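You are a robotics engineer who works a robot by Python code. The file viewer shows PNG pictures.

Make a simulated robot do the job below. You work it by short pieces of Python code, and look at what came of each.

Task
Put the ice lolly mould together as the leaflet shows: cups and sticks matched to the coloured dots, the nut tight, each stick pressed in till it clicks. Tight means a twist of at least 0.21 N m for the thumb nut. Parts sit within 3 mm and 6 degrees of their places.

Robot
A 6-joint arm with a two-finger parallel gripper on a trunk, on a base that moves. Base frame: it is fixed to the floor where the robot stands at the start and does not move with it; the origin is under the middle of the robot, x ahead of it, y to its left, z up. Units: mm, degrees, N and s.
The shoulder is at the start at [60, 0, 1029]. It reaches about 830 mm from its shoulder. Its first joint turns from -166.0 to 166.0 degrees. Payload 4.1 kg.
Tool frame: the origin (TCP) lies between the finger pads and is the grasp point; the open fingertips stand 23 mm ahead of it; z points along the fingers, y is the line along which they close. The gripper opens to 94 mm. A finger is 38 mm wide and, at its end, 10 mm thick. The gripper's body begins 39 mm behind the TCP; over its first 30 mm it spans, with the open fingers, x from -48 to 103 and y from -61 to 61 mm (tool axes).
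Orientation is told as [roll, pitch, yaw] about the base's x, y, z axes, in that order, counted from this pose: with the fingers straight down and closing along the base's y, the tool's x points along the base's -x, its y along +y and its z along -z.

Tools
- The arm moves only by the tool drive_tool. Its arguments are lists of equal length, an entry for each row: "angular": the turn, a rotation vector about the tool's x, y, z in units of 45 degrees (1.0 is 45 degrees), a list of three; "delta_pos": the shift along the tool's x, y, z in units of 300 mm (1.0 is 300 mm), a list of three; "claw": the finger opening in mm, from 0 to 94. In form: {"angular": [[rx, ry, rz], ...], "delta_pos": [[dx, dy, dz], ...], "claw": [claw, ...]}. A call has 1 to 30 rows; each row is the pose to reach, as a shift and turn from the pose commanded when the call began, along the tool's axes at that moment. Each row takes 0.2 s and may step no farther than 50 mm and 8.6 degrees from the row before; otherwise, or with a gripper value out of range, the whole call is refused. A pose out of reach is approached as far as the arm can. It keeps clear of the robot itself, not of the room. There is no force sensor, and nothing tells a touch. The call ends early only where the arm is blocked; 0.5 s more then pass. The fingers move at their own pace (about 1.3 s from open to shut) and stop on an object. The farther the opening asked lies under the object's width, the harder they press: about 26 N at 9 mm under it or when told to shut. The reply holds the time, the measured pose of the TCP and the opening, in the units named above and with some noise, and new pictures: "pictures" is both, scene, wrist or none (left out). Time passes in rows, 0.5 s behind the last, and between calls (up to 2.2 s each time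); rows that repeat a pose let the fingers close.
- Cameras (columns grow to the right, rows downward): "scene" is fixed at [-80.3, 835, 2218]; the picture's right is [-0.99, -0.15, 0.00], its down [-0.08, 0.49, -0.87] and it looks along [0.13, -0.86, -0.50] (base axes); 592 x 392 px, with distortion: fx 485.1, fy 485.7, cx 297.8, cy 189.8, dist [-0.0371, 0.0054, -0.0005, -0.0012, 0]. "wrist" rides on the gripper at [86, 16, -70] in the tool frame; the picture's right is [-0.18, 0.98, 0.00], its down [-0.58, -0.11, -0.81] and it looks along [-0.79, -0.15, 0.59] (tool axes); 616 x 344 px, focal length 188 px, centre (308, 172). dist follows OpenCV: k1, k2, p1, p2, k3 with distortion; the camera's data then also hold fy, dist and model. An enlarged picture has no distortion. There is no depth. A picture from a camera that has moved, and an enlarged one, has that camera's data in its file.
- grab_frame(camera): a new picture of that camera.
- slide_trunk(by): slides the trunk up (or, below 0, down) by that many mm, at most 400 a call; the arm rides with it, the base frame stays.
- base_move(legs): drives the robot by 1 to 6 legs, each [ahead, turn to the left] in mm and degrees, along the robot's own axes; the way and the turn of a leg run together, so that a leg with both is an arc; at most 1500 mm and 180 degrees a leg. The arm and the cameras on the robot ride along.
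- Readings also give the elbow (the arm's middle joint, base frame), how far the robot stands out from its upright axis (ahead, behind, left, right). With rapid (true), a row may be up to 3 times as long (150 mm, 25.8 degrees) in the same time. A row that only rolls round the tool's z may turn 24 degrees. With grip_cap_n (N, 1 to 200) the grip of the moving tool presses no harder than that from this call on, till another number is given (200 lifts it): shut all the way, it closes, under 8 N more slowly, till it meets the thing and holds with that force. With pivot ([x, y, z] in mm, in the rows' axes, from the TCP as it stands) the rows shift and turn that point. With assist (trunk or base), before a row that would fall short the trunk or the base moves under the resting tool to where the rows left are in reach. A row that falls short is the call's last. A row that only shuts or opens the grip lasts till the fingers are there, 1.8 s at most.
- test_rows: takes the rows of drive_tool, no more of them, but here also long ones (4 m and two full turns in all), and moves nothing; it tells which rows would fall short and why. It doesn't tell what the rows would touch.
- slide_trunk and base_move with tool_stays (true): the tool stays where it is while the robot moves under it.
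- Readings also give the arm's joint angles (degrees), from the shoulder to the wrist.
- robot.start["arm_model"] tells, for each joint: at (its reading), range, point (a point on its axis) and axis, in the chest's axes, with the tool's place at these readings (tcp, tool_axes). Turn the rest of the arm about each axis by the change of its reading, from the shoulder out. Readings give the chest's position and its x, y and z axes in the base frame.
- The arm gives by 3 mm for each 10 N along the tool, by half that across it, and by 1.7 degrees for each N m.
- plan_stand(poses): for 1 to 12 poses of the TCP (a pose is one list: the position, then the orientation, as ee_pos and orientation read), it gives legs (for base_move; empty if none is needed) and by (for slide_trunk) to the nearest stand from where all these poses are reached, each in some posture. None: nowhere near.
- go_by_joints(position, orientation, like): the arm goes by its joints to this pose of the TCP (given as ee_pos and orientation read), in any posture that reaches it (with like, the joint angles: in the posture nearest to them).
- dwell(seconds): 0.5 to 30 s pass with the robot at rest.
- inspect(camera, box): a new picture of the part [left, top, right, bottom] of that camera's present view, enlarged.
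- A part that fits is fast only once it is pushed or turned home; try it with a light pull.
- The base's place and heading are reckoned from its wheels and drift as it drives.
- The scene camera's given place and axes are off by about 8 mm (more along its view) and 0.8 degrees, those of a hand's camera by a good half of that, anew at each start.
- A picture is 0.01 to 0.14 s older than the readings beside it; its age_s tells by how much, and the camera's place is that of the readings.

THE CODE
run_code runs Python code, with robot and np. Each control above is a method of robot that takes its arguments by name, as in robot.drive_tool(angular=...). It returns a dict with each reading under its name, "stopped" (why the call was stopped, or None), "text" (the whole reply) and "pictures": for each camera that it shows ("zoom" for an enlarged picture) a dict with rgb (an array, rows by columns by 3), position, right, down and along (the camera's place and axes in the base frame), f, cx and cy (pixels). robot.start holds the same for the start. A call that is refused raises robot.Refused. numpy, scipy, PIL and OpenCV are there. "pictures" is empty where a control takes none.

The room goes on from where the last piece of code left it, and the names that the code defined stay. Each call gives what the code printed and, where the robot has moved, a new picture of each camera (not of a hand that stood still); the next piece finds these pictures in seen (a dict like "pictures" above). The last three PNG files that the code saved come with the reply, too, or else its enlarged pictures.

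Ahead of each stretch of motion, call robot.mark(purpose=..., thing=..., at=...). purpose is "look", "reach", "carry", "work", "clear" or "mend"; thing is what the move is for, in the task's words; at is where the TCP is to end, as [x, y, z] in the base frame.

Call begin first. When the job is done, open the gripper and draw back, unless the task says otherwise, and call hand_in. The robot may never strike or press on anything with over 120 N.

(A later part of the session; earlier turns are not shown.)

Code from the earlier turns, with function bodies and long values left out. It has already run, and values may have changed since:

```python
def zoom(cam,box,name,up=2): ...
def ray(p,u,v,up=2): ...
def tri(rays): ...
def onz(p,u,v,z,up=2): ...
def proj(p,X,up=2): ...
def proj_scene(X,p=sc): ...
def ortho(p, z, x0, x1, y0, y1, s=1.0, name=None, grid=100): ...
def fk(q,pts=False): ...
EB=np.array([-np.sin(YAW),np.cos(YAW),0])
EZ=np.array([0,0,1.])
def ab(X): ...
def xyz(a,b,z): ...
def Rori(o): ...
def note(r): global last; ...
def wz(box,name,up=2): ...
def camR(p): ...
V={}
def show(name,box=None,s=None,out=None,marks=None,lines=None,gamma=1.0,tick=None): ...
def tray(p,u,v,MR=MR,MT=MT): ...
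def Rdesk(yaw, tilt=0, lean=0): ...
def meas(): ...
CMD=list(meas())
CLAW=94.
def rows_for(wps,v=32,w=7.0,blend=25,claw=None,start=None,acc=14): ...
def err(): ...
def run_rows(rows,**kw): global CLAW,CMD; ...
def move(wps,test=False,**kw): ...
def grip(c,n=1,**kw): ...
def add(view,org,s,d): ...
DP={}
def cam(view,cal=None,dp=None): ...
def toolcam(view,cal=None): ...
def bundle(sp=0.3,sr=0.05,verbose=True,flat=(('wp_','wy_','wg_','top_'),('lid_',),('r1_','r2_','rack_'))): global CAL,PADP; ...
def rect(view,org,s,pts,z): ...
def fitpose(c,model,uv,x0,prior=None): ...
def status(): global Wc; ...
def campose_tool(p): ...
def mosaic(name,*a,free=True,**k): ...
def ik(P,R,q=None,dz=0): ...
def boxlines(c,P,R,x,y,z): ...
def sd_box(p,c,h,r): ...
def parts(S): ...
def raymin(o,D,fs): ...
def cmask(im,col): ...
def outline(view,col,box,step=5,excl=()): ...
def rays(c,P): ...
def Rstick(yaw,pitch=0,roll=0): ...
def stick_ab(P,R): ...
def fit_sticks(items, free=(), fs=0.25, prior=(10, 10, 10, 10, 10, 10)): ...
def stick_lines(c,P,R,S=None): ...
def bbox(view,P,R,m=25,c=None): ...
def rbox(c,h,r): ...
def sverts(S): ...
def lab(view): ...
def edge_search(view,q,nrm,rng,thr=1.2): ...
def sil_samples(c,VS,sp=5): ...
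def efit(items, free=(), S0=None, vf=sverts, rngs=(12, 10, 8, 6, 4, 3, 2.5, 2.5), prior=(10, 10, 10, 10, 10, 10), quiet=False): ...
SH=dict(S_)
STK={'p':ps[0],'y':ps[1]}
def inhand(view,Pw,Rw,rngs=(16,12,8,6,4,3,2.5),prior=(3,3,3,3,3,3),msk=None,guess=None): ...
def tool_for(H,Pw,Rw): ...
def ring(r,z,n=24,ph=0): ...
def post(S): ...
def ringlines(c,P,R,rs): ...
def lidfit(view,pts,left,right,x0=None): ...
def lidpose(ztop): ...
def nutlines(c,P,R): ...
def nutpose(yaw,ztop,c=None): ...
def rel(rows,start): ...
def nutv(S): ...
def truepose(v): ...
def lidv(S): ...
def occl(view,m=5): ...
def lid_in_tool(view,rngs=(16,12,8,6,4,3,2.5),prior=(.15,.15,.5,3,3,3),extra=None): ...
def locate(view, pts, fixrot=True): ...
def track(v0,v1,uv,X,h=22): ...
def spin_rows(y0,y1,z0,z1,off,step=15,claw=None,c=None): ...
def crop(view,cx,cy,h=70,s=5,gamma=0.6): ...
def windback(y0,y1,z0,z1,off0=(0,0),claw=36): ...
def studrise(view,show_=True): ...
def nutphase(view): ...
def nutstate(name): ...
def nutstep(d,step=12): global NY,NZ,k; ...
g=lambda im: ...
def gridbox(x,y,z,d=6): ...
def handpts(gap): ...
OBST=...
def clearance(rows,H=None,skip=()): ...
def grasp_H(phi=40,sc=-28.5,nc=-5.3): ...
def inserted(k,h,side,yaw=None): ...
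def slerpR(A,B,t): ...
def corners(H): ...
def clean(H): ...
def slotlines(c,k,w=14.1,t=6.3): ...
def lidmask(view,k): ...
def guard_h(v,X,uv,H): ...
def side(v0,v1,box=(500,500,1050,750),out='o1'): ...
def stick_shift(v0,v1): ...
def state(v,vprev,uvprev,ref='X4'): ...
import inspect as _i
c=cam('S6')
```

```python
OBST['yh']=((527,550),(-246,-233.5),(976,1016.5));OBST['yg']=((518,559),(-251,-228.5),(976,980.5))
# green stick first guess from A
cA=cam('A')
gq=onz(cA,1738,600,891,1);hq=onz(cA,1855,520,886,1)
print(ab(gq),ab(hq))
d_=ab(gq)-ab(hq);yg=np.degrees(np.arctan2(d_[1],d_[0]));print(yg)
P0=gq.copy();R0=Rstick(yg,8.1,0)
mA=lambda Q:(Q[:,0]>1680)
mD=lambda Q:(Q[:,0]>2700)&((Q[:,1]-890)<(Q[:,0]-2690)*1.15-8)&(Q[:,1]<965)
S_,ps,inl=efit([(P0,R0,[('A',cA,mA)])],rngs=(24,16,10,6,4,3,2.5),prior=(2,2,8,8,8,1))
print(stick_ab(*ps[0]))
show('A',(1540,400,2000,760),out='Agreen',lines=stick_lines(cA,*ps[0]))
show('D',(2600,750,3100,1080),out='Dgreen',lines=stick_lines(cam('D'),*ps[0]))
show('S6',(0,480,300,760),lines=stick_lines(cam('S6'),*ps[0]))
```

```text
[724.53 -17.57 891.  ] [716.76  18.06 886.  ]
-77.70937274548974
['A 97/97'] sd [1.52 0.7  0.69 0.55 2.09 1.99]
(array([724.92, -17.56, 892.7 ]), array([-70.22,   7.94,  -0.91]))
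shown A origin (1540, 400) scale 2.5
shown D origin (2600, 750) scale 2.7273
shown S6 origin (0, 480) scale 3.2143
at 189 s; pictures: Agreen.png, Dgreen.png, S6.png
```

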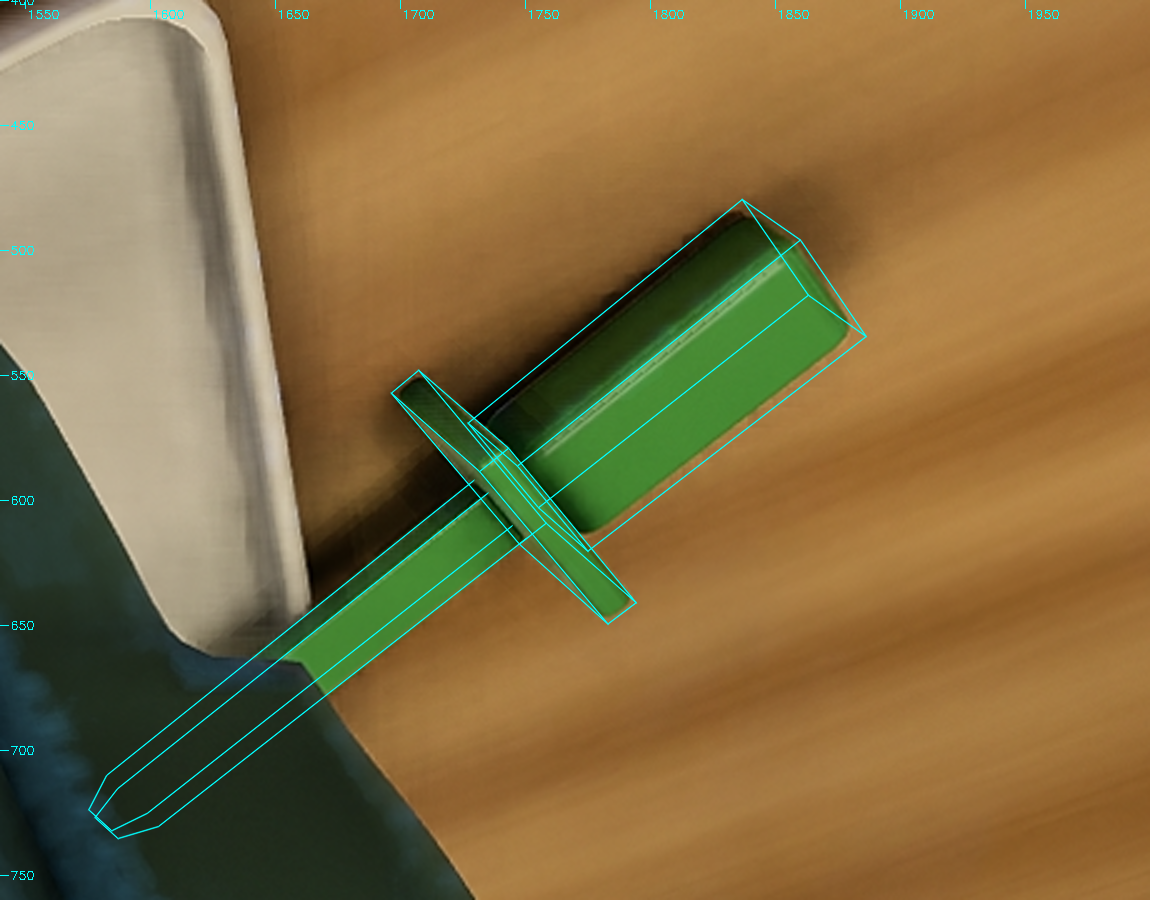

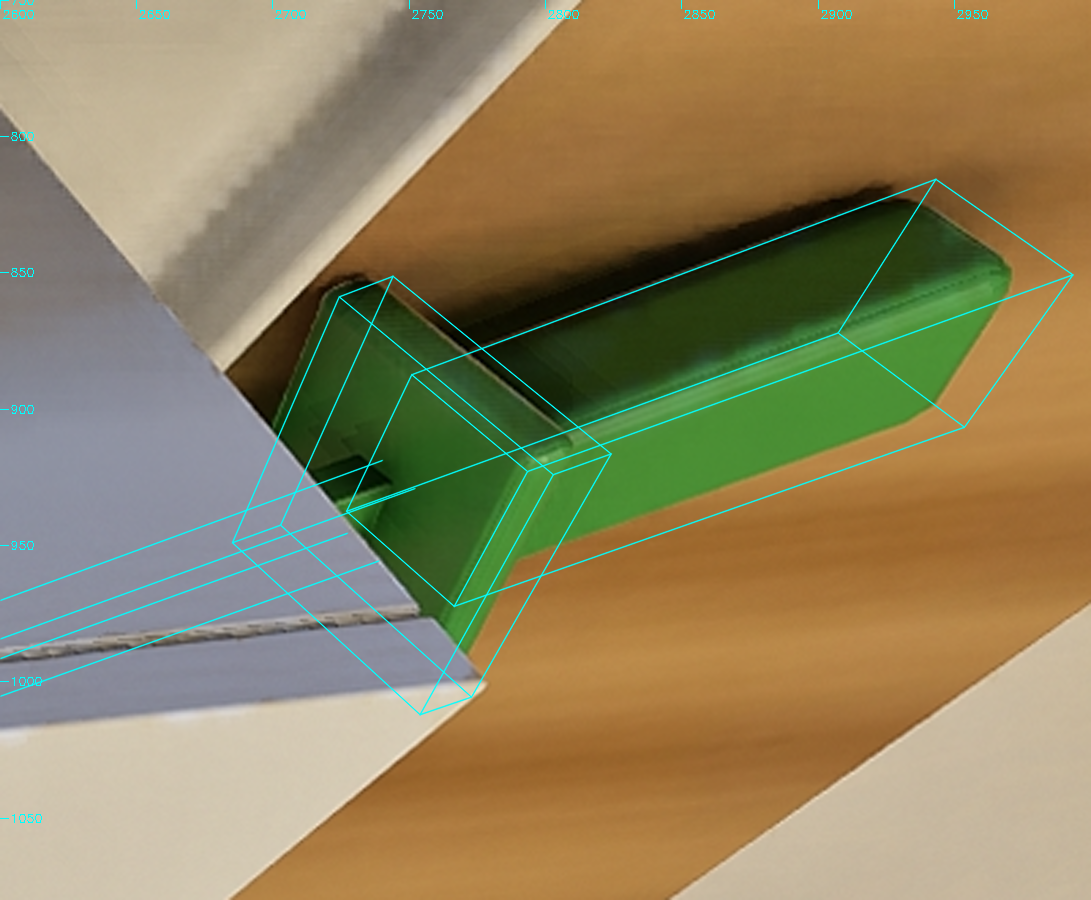

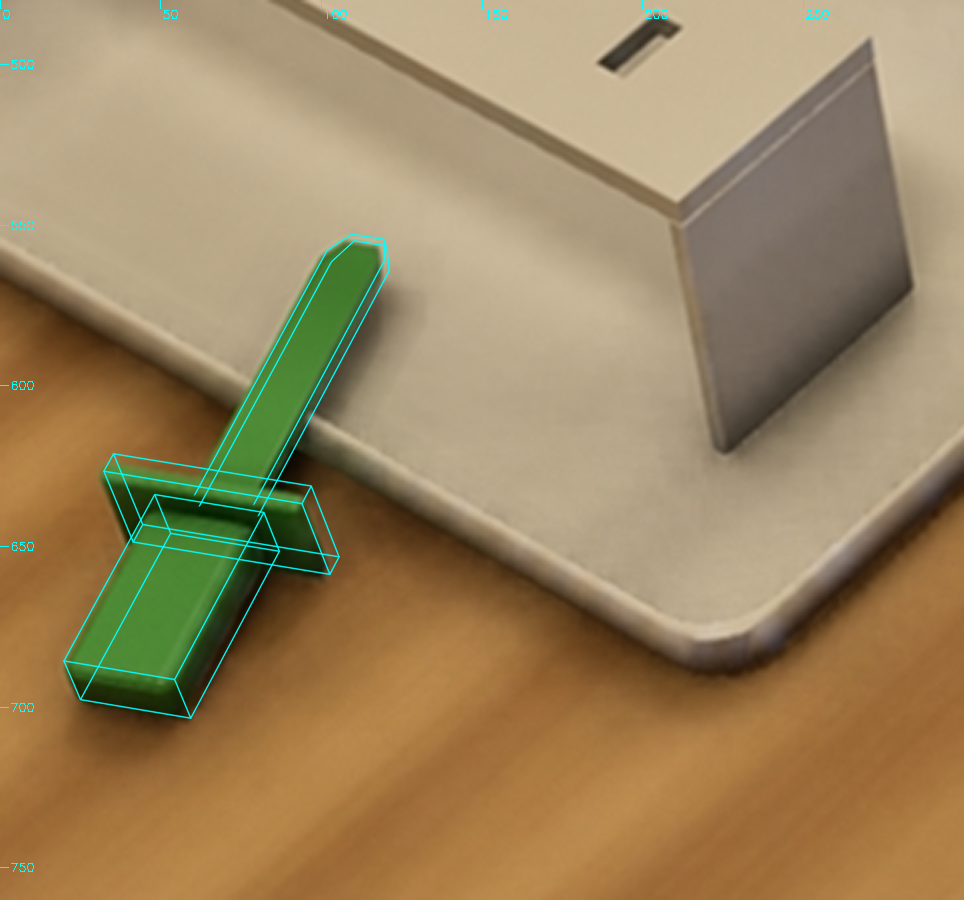

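```python
Pgr,Rgr=ps[0];q_=ab(Pgr);STK['g']=(xyz(q_[0],q_[1]-0.5,891.1),Rstick(-70.2,8.1,0))
OBST['rimL']=((620,925),(-48,-38),(881,888))
print(stick_ab(*STK['p']))
q_=ab(STK['p'][0])
HG=grasp_H()
Pg_,Rg_=tool_for(HG,xyz(q_[0],q_[1],891.1),Rstick(90.2,8.1,0))
print('grasp',ab(Pg_),ik(Pg_,Rg_),ik(Pg_+48*EZ,Rg_))
P0,R0=CMD
wp=[(P0+48*EZ-4*EB*0,R0,dict(v=24)),(xyz(536,-300,1095),slerpR(R0,Rg_,0.25),dict(v=42,claw=38)),(xyz(508,-500,1065),slerpR(R0,Rg_,0.72),dict(v=42)),(Pg_+75*EZ,Rg_,dict(v=36)),(Pg_+48*EZ,Rg_,dict(v=24))]
rows=rows_for(wp,w=7.8);clearance(rows)
print(robot.test_rows(**rel(rows[:30],CMD))['text'])
for r_ in rows[::2]: print(ab(r_[0]),ik(r_[0],r_[1]))
```

```text
(array([ 499.89, -481.96,  890.67]), array([90.32,  8.74,  2.14]))
grasp [ 500.02 -518.91  910.12] (array([ 56.,  50.,  81.,  29., 100.,  26.]), 0.0) (array([ 56.,  45.,  81.,  30., 104.,  28.]), 0.0)
18 rows; near: [(('finger', 'yh'), (5.9, 0)), (('finger', 'lid'), (13.0, 0)), (('finger', 'yg'), (14.4, 0)), (('camera', 'peg'), (23.2, 0)), (('camera', 'lid'), (24.8, 0))]
every row is in reach
[ 538.75 -216.66 1019.43] (array([-19.,   8., 119., -39.,  73., 129.]), 0.0)
[ 538.52 -223.5  1059.17] (array([-17.,   4., 116., -36.,  77., 122.]), 0.0)
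[ 536.98 -270.23 1082.46] (array([ -4.,  -2., 115., -25.,  71., 104.]), 0.0)
[ 532.25 -326.75 1090.99] (array([ 13.,  -3., 112.,  -9.,  69.,  82.]), 0.0)
[ 523.19 -391.51 1081.27] (array([ 30.,   3., 108.,   5.,  73.,  60.]), 0.0)
[ 514.12 -456.26 1071.56] (array([43., 13., 98., 15., 84., 44.]), 0.0)
[ 506.62 -503.04 1050.73] (array([51., 26., 87., 22., 95., 36.]), 0.0)
[ 502.25 -513.62 1007.5 ] (array([ 54.,  37.,  84.,  28., 103.,  32.]), 0.0)
[ 500.02 -518.91  965.66] (array([ 56.,  44.,  81.,  30., 105.,  29.]), 0.0)
at 189 s; pictures: scene, wrist
```

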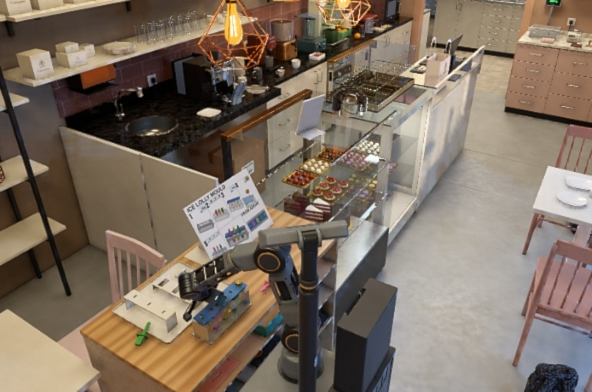

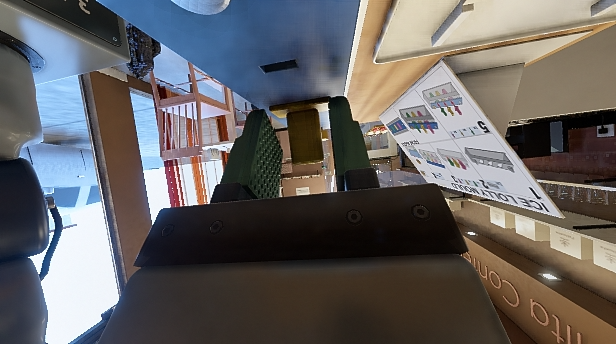

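```python
robot.mark(purpose='reach',thing='pink stick',at=Pg_.round(1).tolist())
run_rows(rows)
mosaic('Y1',(200,0,420,200))
c=cam('Y1')
P0s=xyz(q_[0],q_[1],891.1);R0s=Rstick(90.2,8.1,0)
S_,ps,inl=efit([(P0s,R0s,[('Y1',c,occl('Y1'))])],rngs=(24,16,10,6,4,3,2.5),prior=(1,1,5,5,5,2))
print(stick_ab(*ps[0]))
show('Y1',lines=stick_lines(c,*ps[0]),marks=inl['Y10'][::3])
mosaic('S7',(185,255,265,335),cam='scene');DP['S7']=DP['S'];show('S7')
```

```text
t 192.5 pos [255.0, -674.0, 956.9] ab [ 499.9  -519.04  956.9 ] ori [-0.1, 58.3, -113.1] gap 37.8 q [55.9, 45.4, 0.0, 81.2, 30.1, 104.3, 28.3] stopped None
["joints allow a turn about the tool's z of: [140.0, -200.0]"]
meas ab [ 500.17 -519.15  957.43] err [ 0.16 -0.23 -0.69] [ 0.13 -0.01  0.02]
['Y1 254/254'] sd [0.76 0.19 0.05 0.05 0.04 0.24]
(array([ 499.16, -481.  ,  891.67]), array([90.26,  7.43,  0.45]))
shown Y1 origin (0, 0) scale 0.75
shown S7 origin (0, 0) scale 1.875
at 192 s; pictures: scene, wrist, Y1.png, S7.png
```

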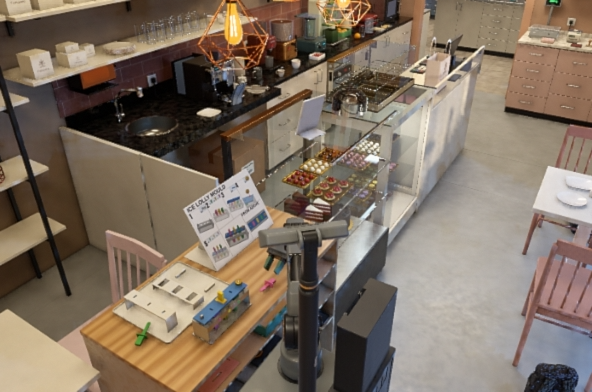

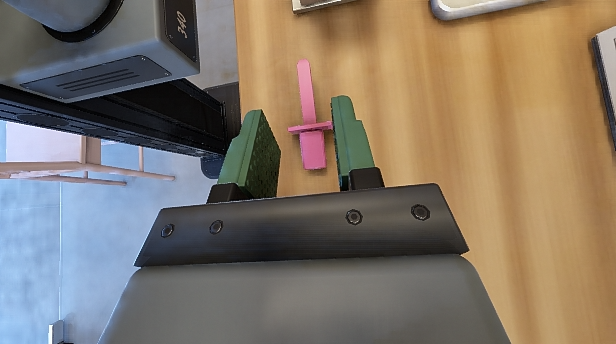

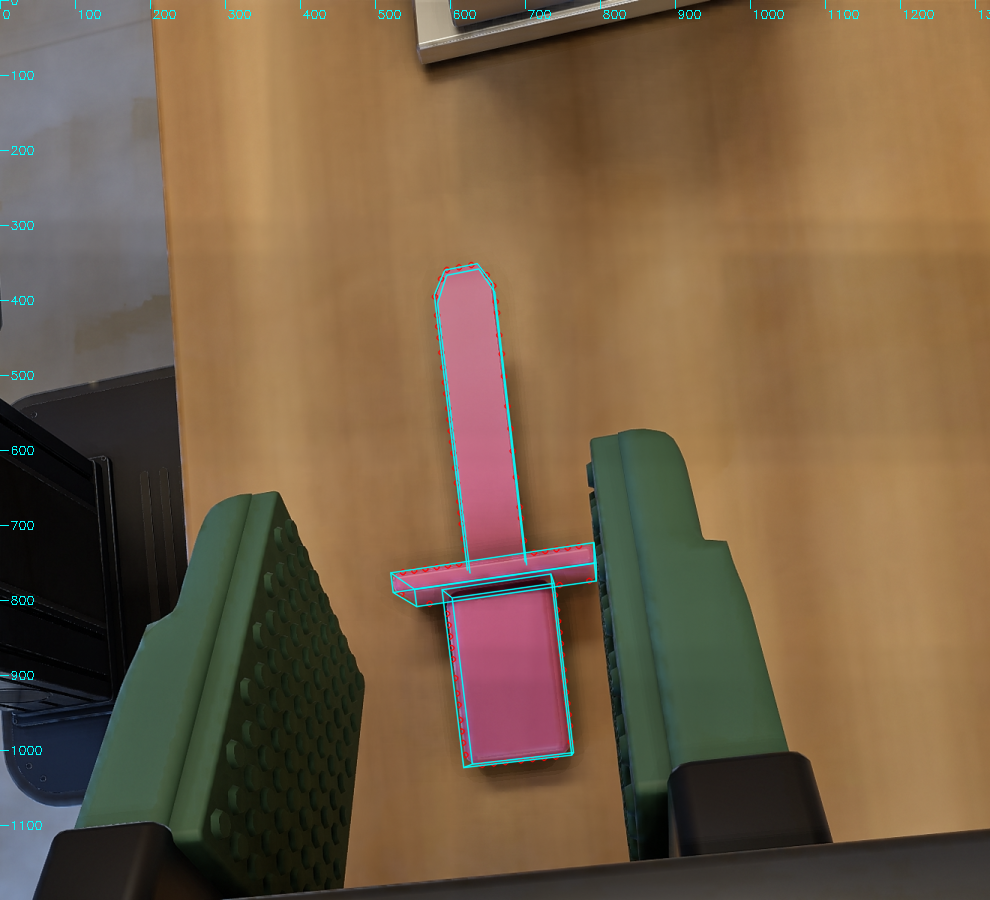

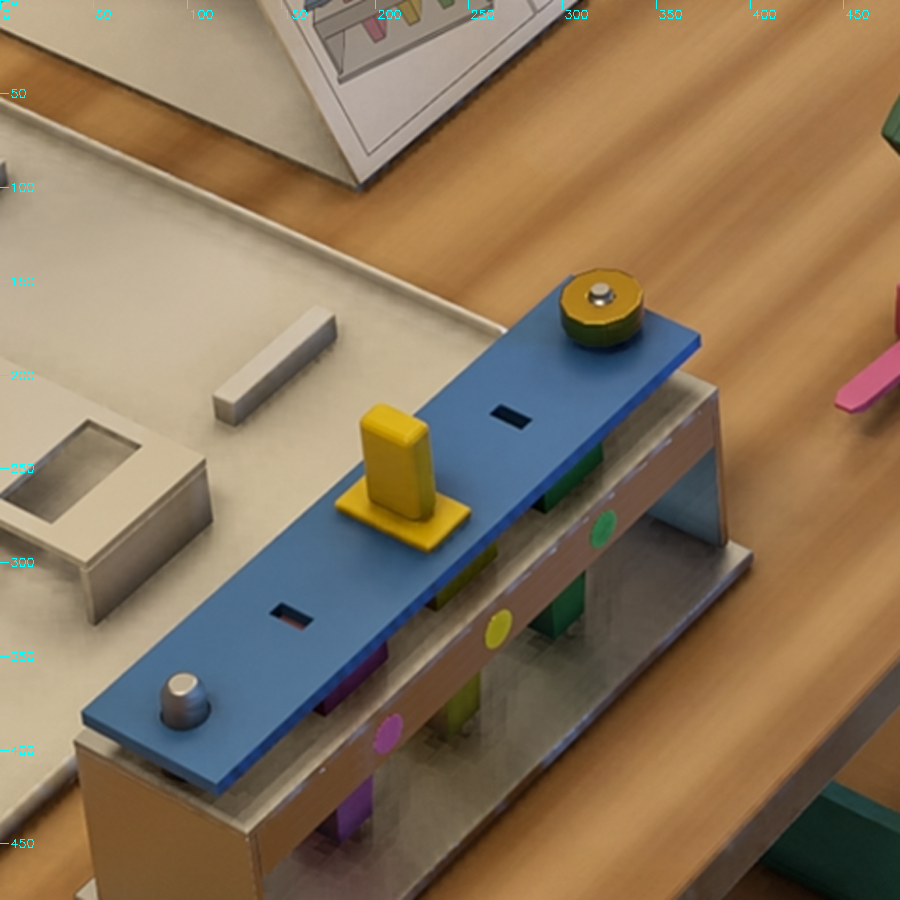

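```python
Pt,Rt=campose_tool(V['Y1']);print(ab(Pt),ab(CMD[0]))
Hs=(Rt.T@(ps[0][0]-Pt),Rt.T@ps[0][1])
Pw=CMD[0]+CMD[1]@Hs[0];Rw=CMD[1]@Hs[1];print('in cmd frame',stick_ab(Pw,Rw))
```

```text
[ 500.03 -519.03  957.48] [ 500.02 -518.91  958.12]
in cmd frame (array([ 499.15, -481.04,  892.22]), array([90.23,  7.29,  0.46]))
at 192 s; pictures: none, as the robot has not moved
```

```python
Pg_,Rg_=tool_for(HG,xyz(499.15,-481.3,891.6),Rstick(90.25,8.1,0))
robot.mark(purpose='reach',thing='pink stick',at=Pg_.round(1).tolist())
rows=rows_for([(Pg_,Rg_,dict(v=13))]);rows+= [(Pg_,Rg_,38)]
run_rows(rows);grip(0)
mosaic('Y2',(220,0,400,200))
Hh,inl=inhand('Y2',None,None,guess=HG,msk=occl('Y2'),prior=(1,1,2,3,3,3))
print(HG[0],HG[1][:,0])
show('Y2',lines=stick_lines(toolcam('Y2'),*Hh),marks=inl[::3])
```

```text
t 194.1 pos [254.7, -673.2, 910.3] ab [ 499.31 -518.42  910.3 ] ori [-0.2, 58.3, -113.1] gap 37.8 q [56.0, 50.2, 0.0, 81.7, 29.4, 99.7, 25.6] stopped None
["joints allow a turn about the tool's z of: [140.0, -190.0]"]
meas ab [ 498.06 -517.83  910.55] err [-1.26  0.42 -0.07] [ 0.21 -0.   -0.11]
t 194.9 pos [254.6, -673.2, 910.3] ab [ 499.21 -518.46  910.3 ] ori [-0.2, 58.3, -113.1] gap 21.0 q [56.0, 50.2, 0.0, 81.7, 29.4, 99.7, 25.6] stopped None
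["joints allow a turn about the tool's z of: [140.0, -190.0]"]
meas ab [ 497.97 -517.88  910.55] err [-1.34  0.38 -0.08] [ 0.2  -0.01 -0.11]
['Y2 165/166'] sd [1.11 0.25 0.09 0.05 0.07 0.25]
in hand [ 3.8  -0.32 41.95] s [0.644, 0.004, 0.765] w [0.069, -0.996, -0.054]
[ 3.38  0.   41.43] [0.64 0.   0.77]
shown Y2 origin (0, 0) scale 0.75
at 195 s; pictures: scene, wrist, Y2.png
```

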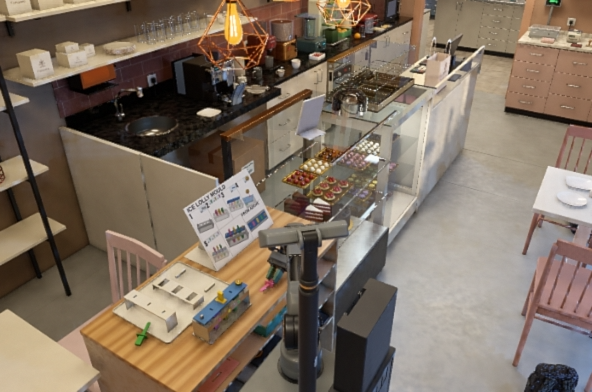

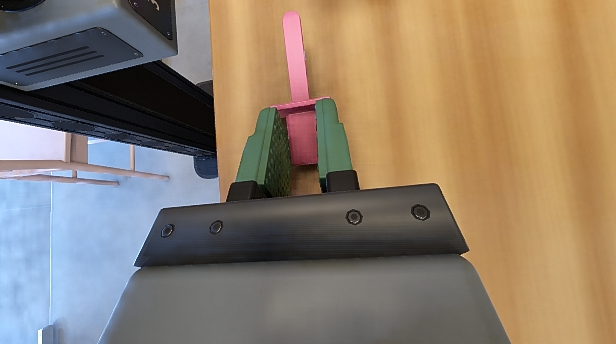

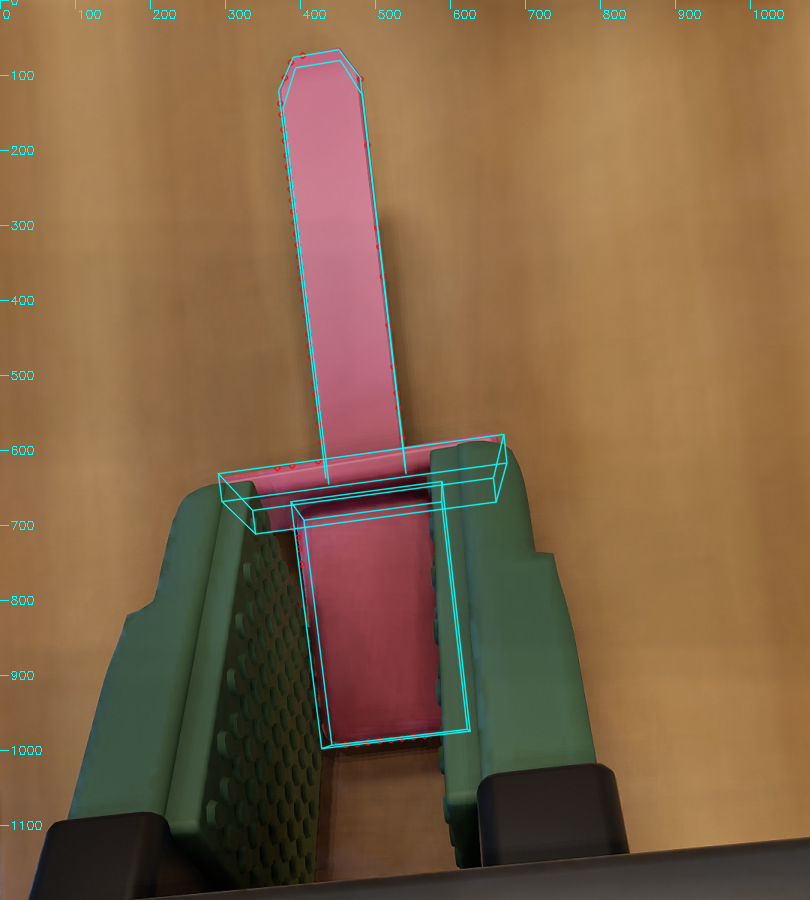

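```python
mosaic('Y3',(220,0,400,200));print(V['Y3']['gap'])
for pr in [(1,1,2,3,3,3),(0.2,1,2,3,3,3)]:
    Hh,inl=inhand('Y3',None,None,guess=HG,msk=occl('Y3',2),prior=pr,rngs=(12,8,6,4,3,2.5))
show('Y3',(250,520,750,800),lines=stick_lines(toolcam('Y3'),*Hh),marks=inl[::2],out='Y3a')
show('Y3',(250,520,750,800),out='Y3b')
show('W3',(250,520,750,800),out='W3b')
```

```text
21.0
['Y3 260/260'] sd [0.69 0.13 0.06 0.04 0.04 0.15]
in hand [ 4.25 -0.12 41.59] s [0.639, 0.002, 0.77] w [0.005, -1.0, -0.002]
['Y3 254/254'] sd [0.4  0.12 0.06 0.04 0.04 0.15]
in hand [ 4.26 -0.11 41.58] s [0.638, 0.002, 0.77] w [0.002, -1.0, 0.001]
shown Y3 origin (250, 520) scale 2.6
shown Y3 origin (250, 520) scale 2.6
shown W3 origin (250, 520) scale 2.6
at 195 s; pictures: Y3a.png, Y3b.png, W3b.png
```

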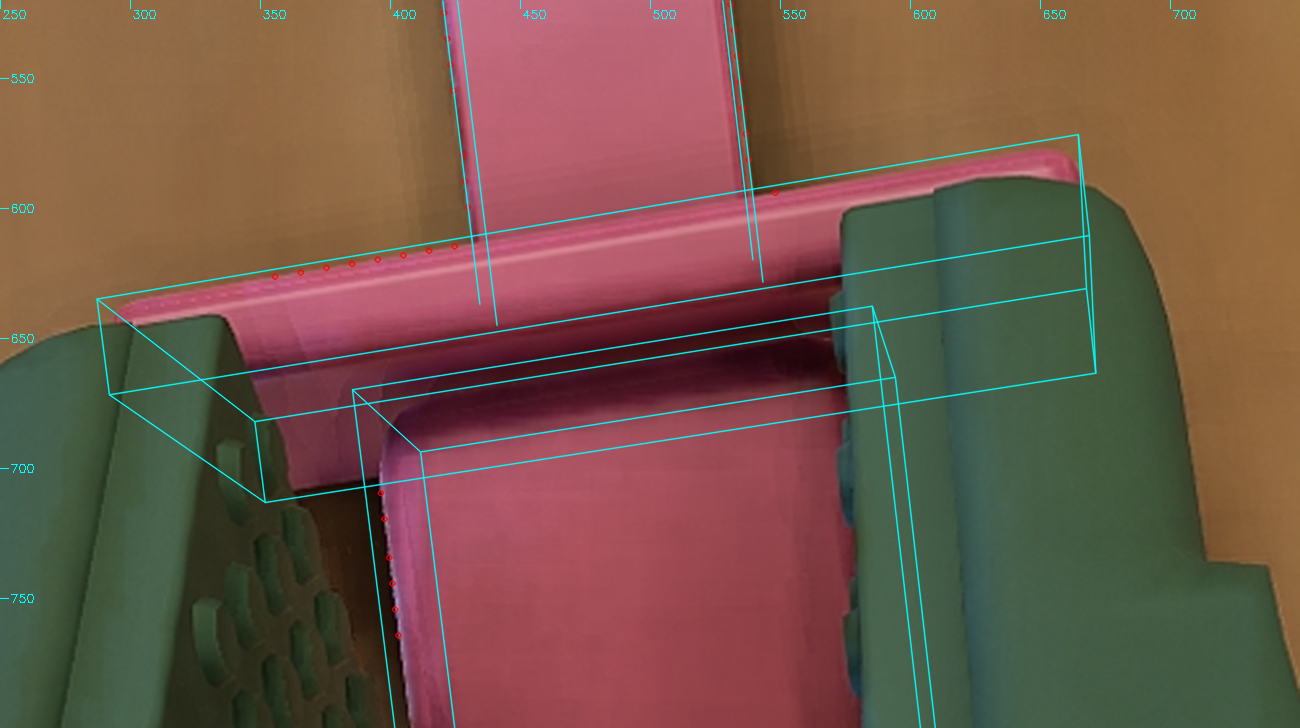

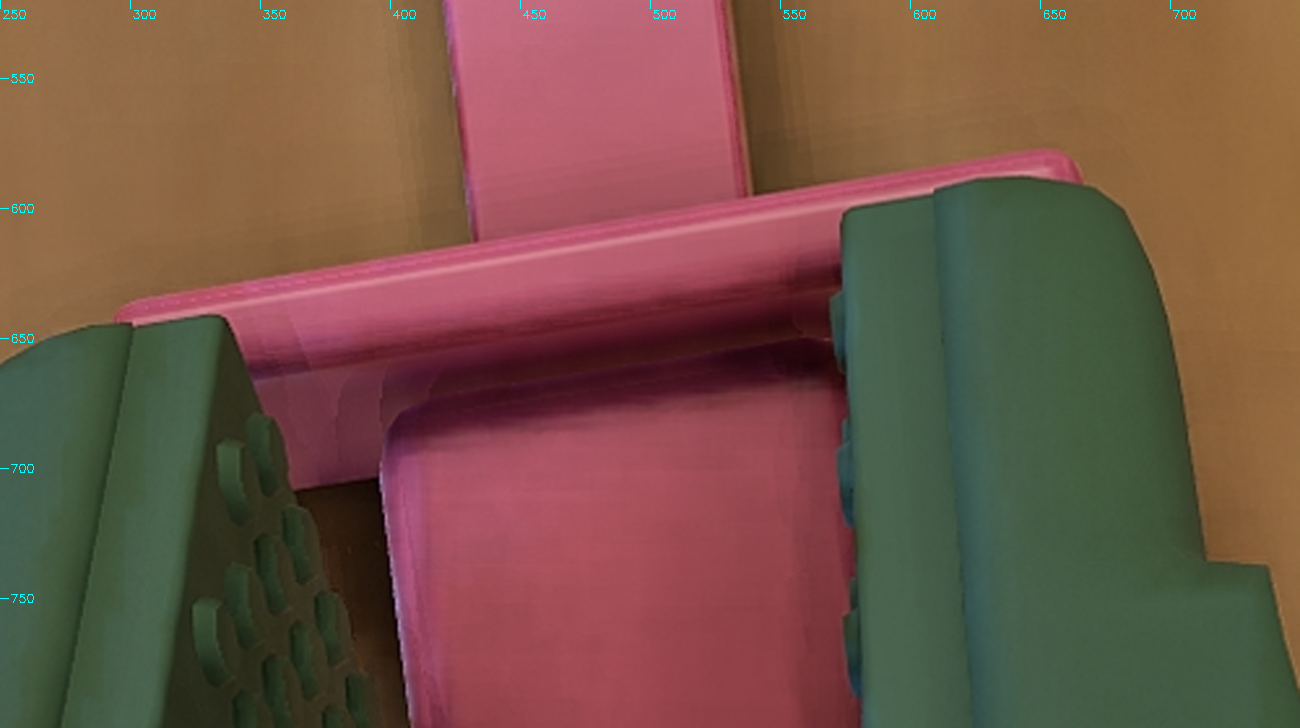

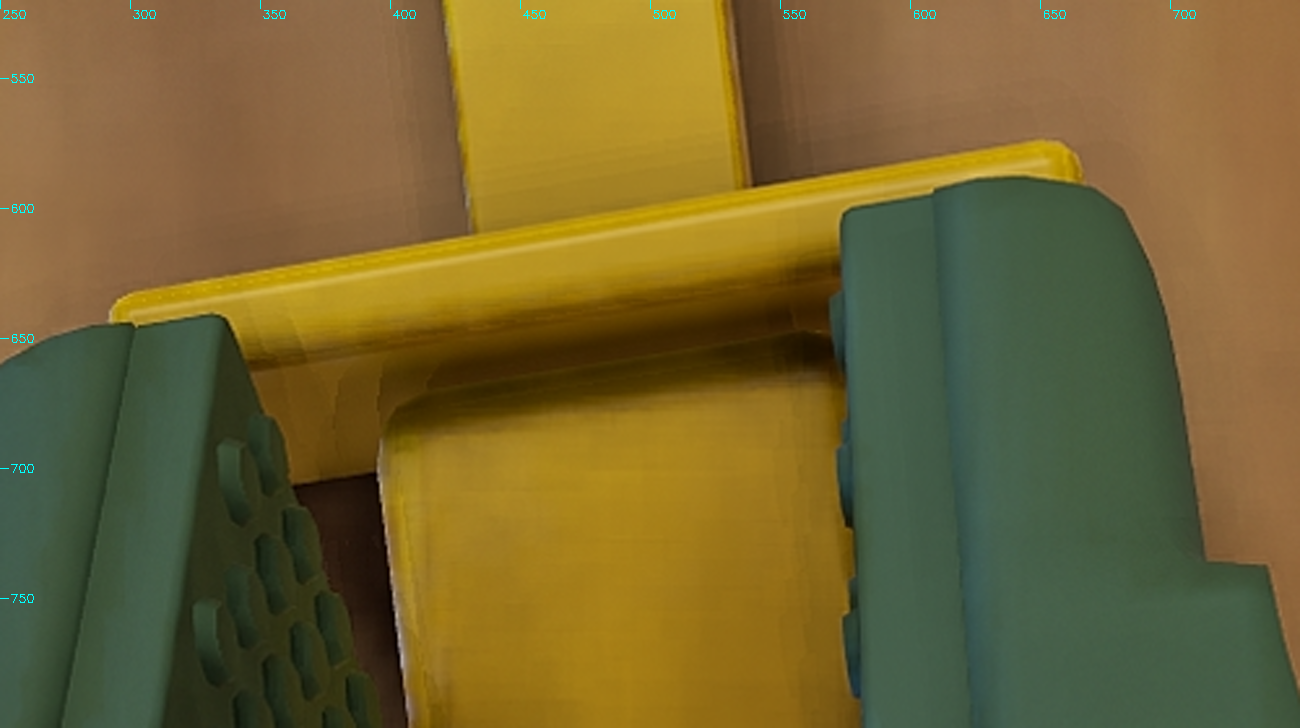

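```python
Ph,Rh=tool_for(Hh,*inserted('p',65,+1));print(ab(Ph),ik(Ph,Rh))
P0,R0=CMD
wp=[(P0+40*EZ,R0,dict(v=20)),(xyz(508,-490,1060),slerpR(R0,Rh,0.30),dict(v=42)),(xyz(528,-330,1140),slerpR(R0,Rh,0.70),dict(v=42)),(xyz(538,-205,1140),slerpR(R0,Rh,0.97),dict(v=42)),(Ph+30*EZ,Rh,dict(v=30)),(Ph,Rh,dict(v=15))]
rows=rows_for(wp,w=7.8);clearance(rows,Hh)
print(robot.test_rows(**rel(rows[:30],CMD))['text'])
for r_ in rows[::2]: print(ab(r_[0]),ab(r_[0]+r_[1]@(Hh[0]+60*Hh[1][:,0])),ik(r_[0],r_[1]))
clearance([(Ph-68*EZ,Rh,0)],Hh);clearance([(Ph-65*EZ,Rh,35)]);print(ik(Ph-68*EZ,Rh))
```

```text
[ 539.87 -162.52 1076.12] (array([-26.,   8., 110., -34.,  85., 128.]), 0.0)
20 rows; near: [(('stick', 'lid'), (4.9, 19)), (('stick', 'table'), (6.4, 0)), (('finger', 'table'), (7.9, 0)), (('body', 'table'), (16.0, 0)), (('stick', 'frame'), (23.9, 19))]
every row is in reach
[ 499.31 -518.25  917.17] [ 498.88 -421.26  906.94] (array([ 56.,  49.,  82.,  29., 100.,  26.]), 0.0)
[ 499.99 -516.04  956.72] [ 499.59 -419.53  942.59] (array([ 55.,  44.,  83.,  29., 102.,  28.]), 0.0)
[ 504.2  -502.34 1012.22] [ 503.94 -412.26  974.83] (array([52., 31., 89., 24., 95., 33.]), 0.0)
[ 509.34 -478.4  1063.85] [ 509.17 -401.26 1004.16] (array([47., 18., 94., 18., 88., 40.]), 0.0)
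[ 516.98 -418.15 1095.92] [ 516.83 -359.34 1018.11] (array([ 35.,   5., 102.,   9.,  79.,  53.]), 0.0)
[ 524.75 -356.02 1126.99] [ 524.56 -319.64 1036.49] (array([ 20.,  -3., 106.,  -4.,  76.,  72.]), 0.0)
[ 531.34 -288.2  1140.  ] [ 531.05 -276.8  1043.13] (array([  1.,  -6., 108., -20.,  79.,  94.]), 0.0)
[ 536.95 -217.32 1138.57] [ 536.5  -230.9  1041.98] (array([-17.,  -1., 107., -32.,  87., 114.]), 0.0)
[ 539.56 -169.44 1109.77] [ 539.05 -191.9  1014.85] (array([-25.,   5., 107., -34.,  89., 124.]), 0.0)
[ 539.87 -162.52 1081.03] [ 539.35 -185.77  986.31] (array([-26.,   7., 109., -34.,  86., 127.]), 0.0)
1 rows; near: [(('stick', 'frame'), (-37.7, 0)), (('stick', 'lid'), (-9.1, 0)), (('finger', 'lid'), (1.7, 0)), (('finger', 'peg'), (6.9, 0)), (('finger', 'frame'), (20.7, 0))]
1 rows; near: [(('finger', 'lid'), (4.7, 0)), (('finger', 'peg'), (12.9, 0)), (('finger', 'frame'), (23.7, 0))]
(array([-26.,  13., 115., -36.,  76., 134.]), 0.0)
at 195 s; pictures: scene, wrist
```

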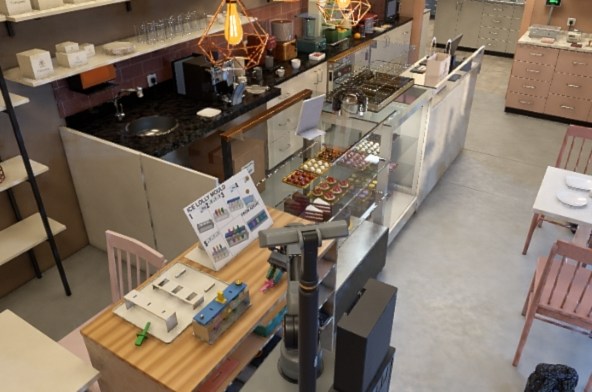

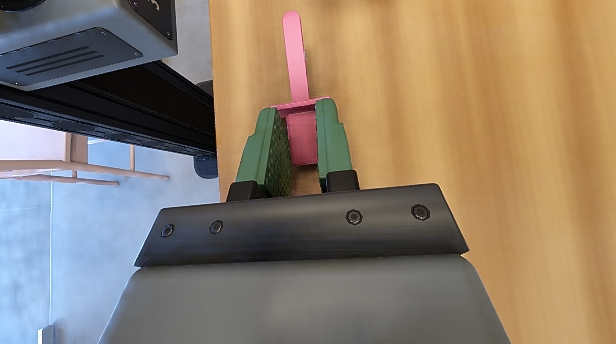

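```python
robot.mark(purpose='carry',thing='pink stick',at=(Ph-64*EZ).round(1).tolist())
run_rows(rows)
PI=CMD[0].copy();RI=CMD[1].copy()
mosaic('Y4',(170,0,450,160))
c=cam('Y4');Pt,Rt=campose_tool(V['Y4'])
L=slotlines(c,'p');L=L if isinstance(L,list) else [L]
show('Y4',(500,0,1000,300),lines=L+stick_lines(toolcam('Y4'),*Hh),out='Y4a')
show('Y4',out='Y4b')
mosaic('S8',(185,270,245,335),cam='scene');DP['S8']=DP['S'];show('S8')
```

```text
t 199.3 pos [431.5, -361.7, 1076.1] ab [ 539.1  -162.47 1076.1 ] ori [-0.5, -39.7, -113.7] gap 20.7 q [-26.0, 7.5, 0.0, 109.7, -34.4, 85.0, 127.6] stopped None
["joints allow a turn about the tool's z of: [40.0, -300.0]"]
meas ab [ 539.13 -162.6  1075.87] err [-0.74 -0.07 -0.25] [0.07 0.19 0.14]
shown Y4 origin (500, 0) scale 2.6
shown Y4 origin (0, 0) scale 0.7738
shown S8 origin (0, 0) scale 2.3077
at 199 s; pictures: scene, wrist, Y4a.png, Y4b.png, S8.png
```

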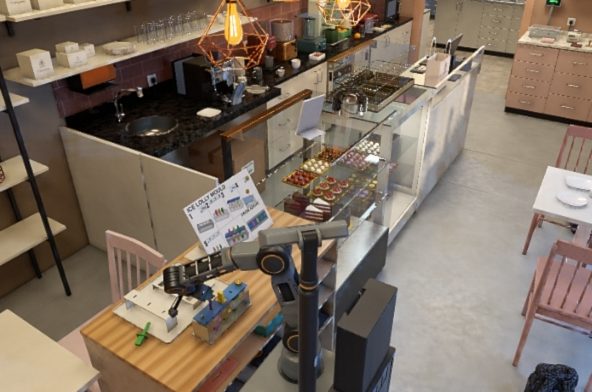

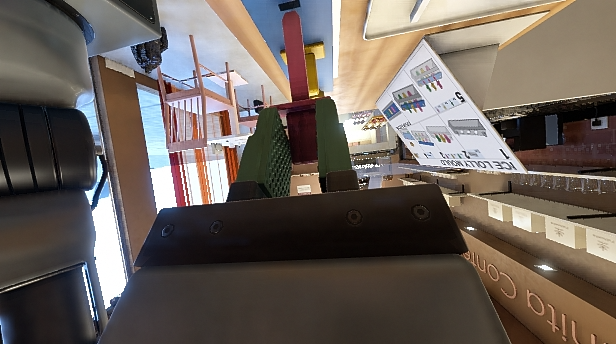

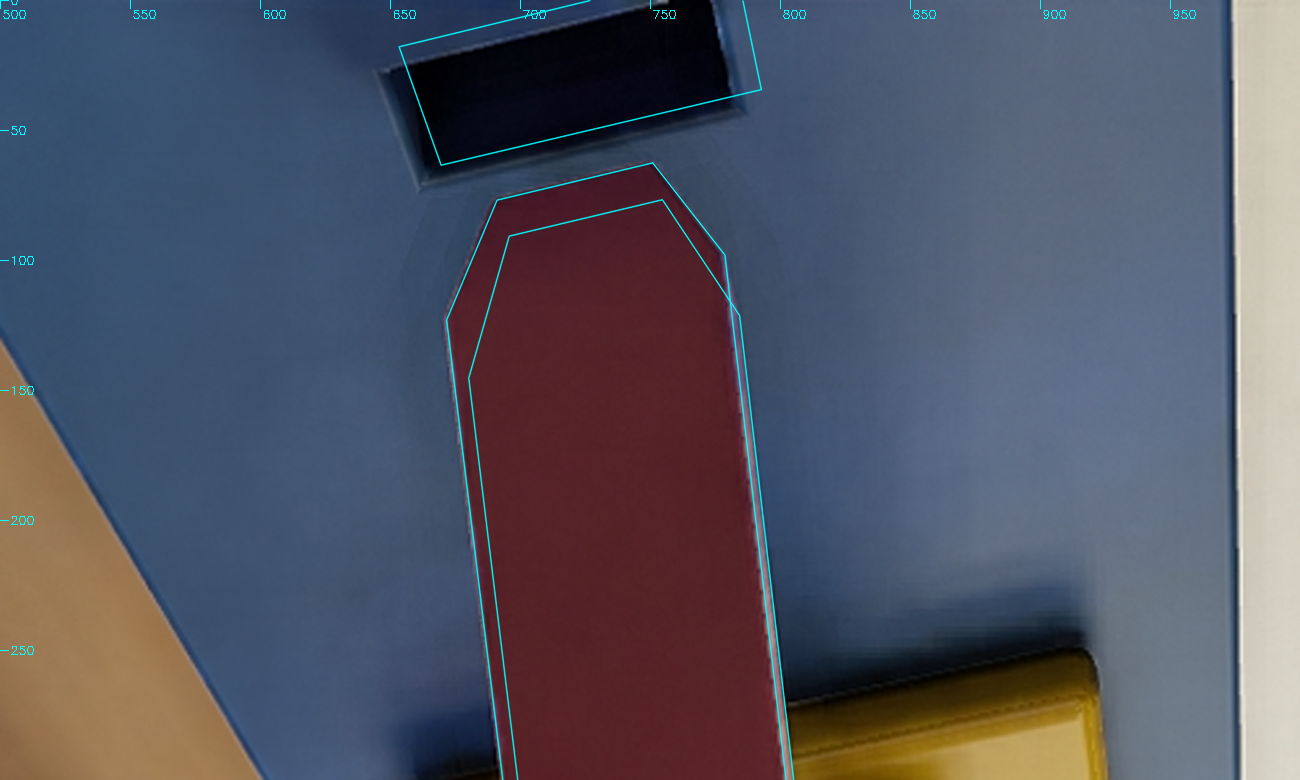

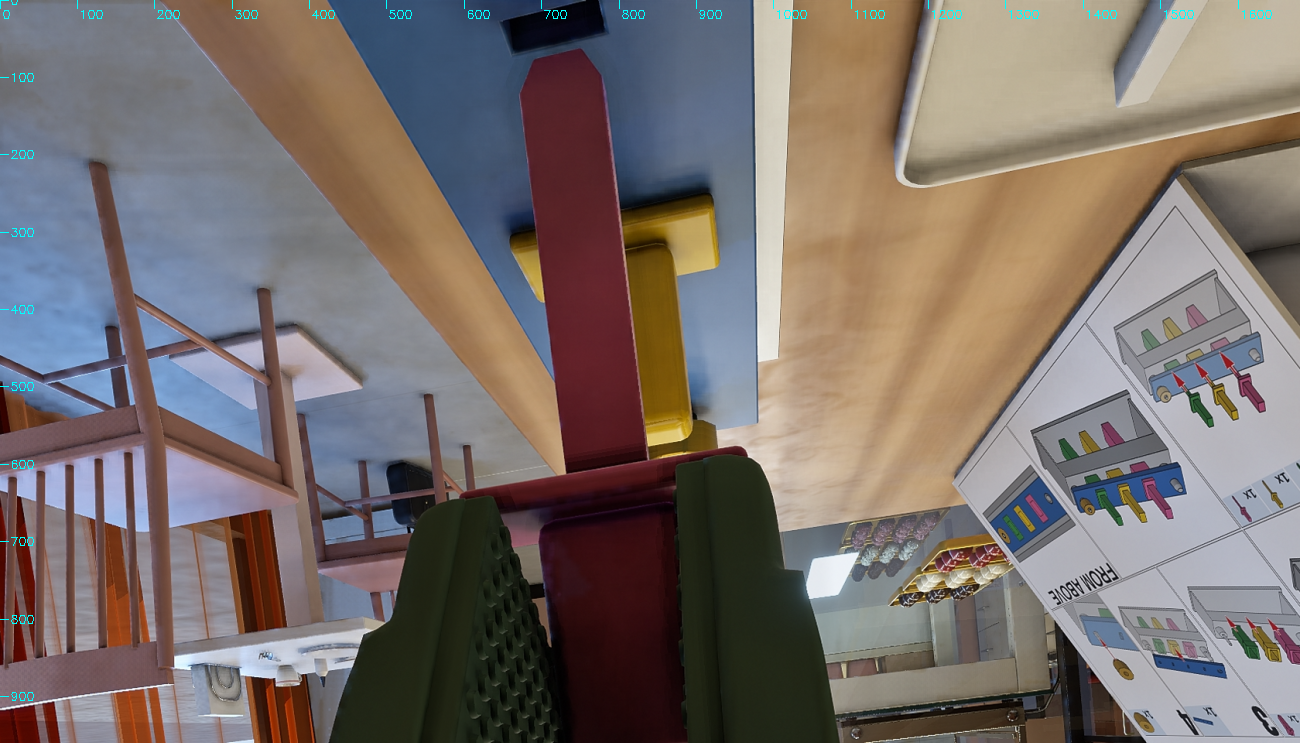

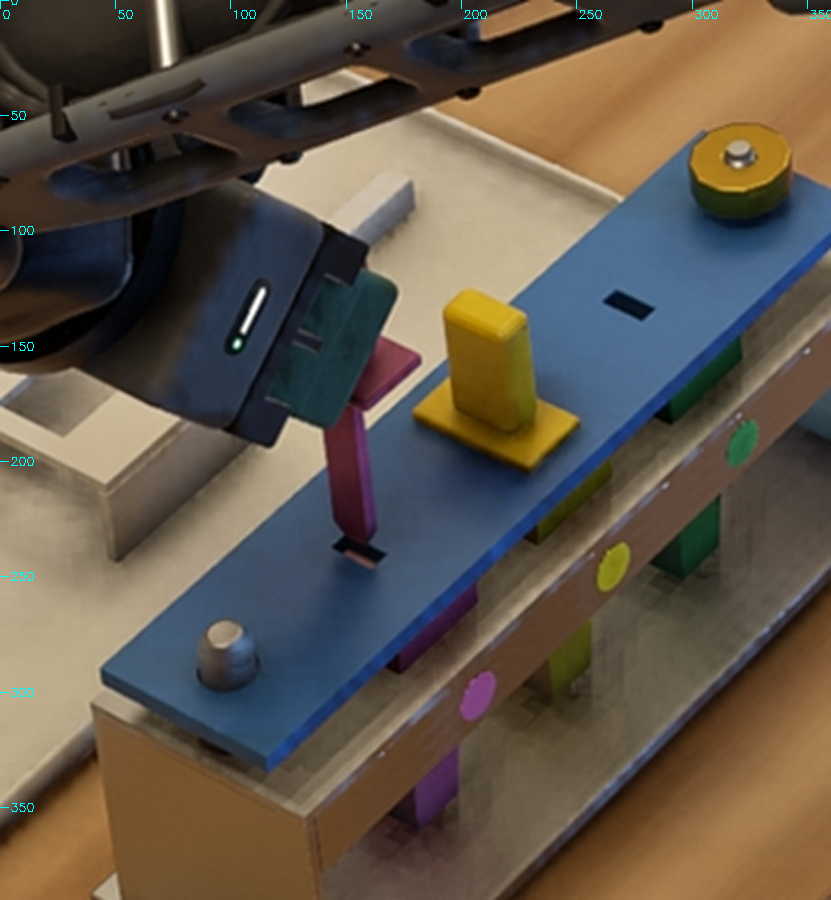

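```python
print(V['X1']['cx'],V['X1']['cy'],V['Y4']['cx'],V['Y4']['cy'],V['X1']['rgb'].shape)
dx=int(V['X1']['cx']-V['Y4']['cx'])
show('X1',(600+dx,0,850+dx,150),out='X1z',s=5,gamma=0.7);show('Y4',(600,0,850,150),out='Y4z',s=5,gamma=0.7)
```

```text
1068 1032 828 1032 (1200, 2160, 3)
shown X1 origin (840, 0) scale 5
shown Y4 origin (600, 0) scale 5
at 199 s; pictures: X1z.png, Y4z.png
```

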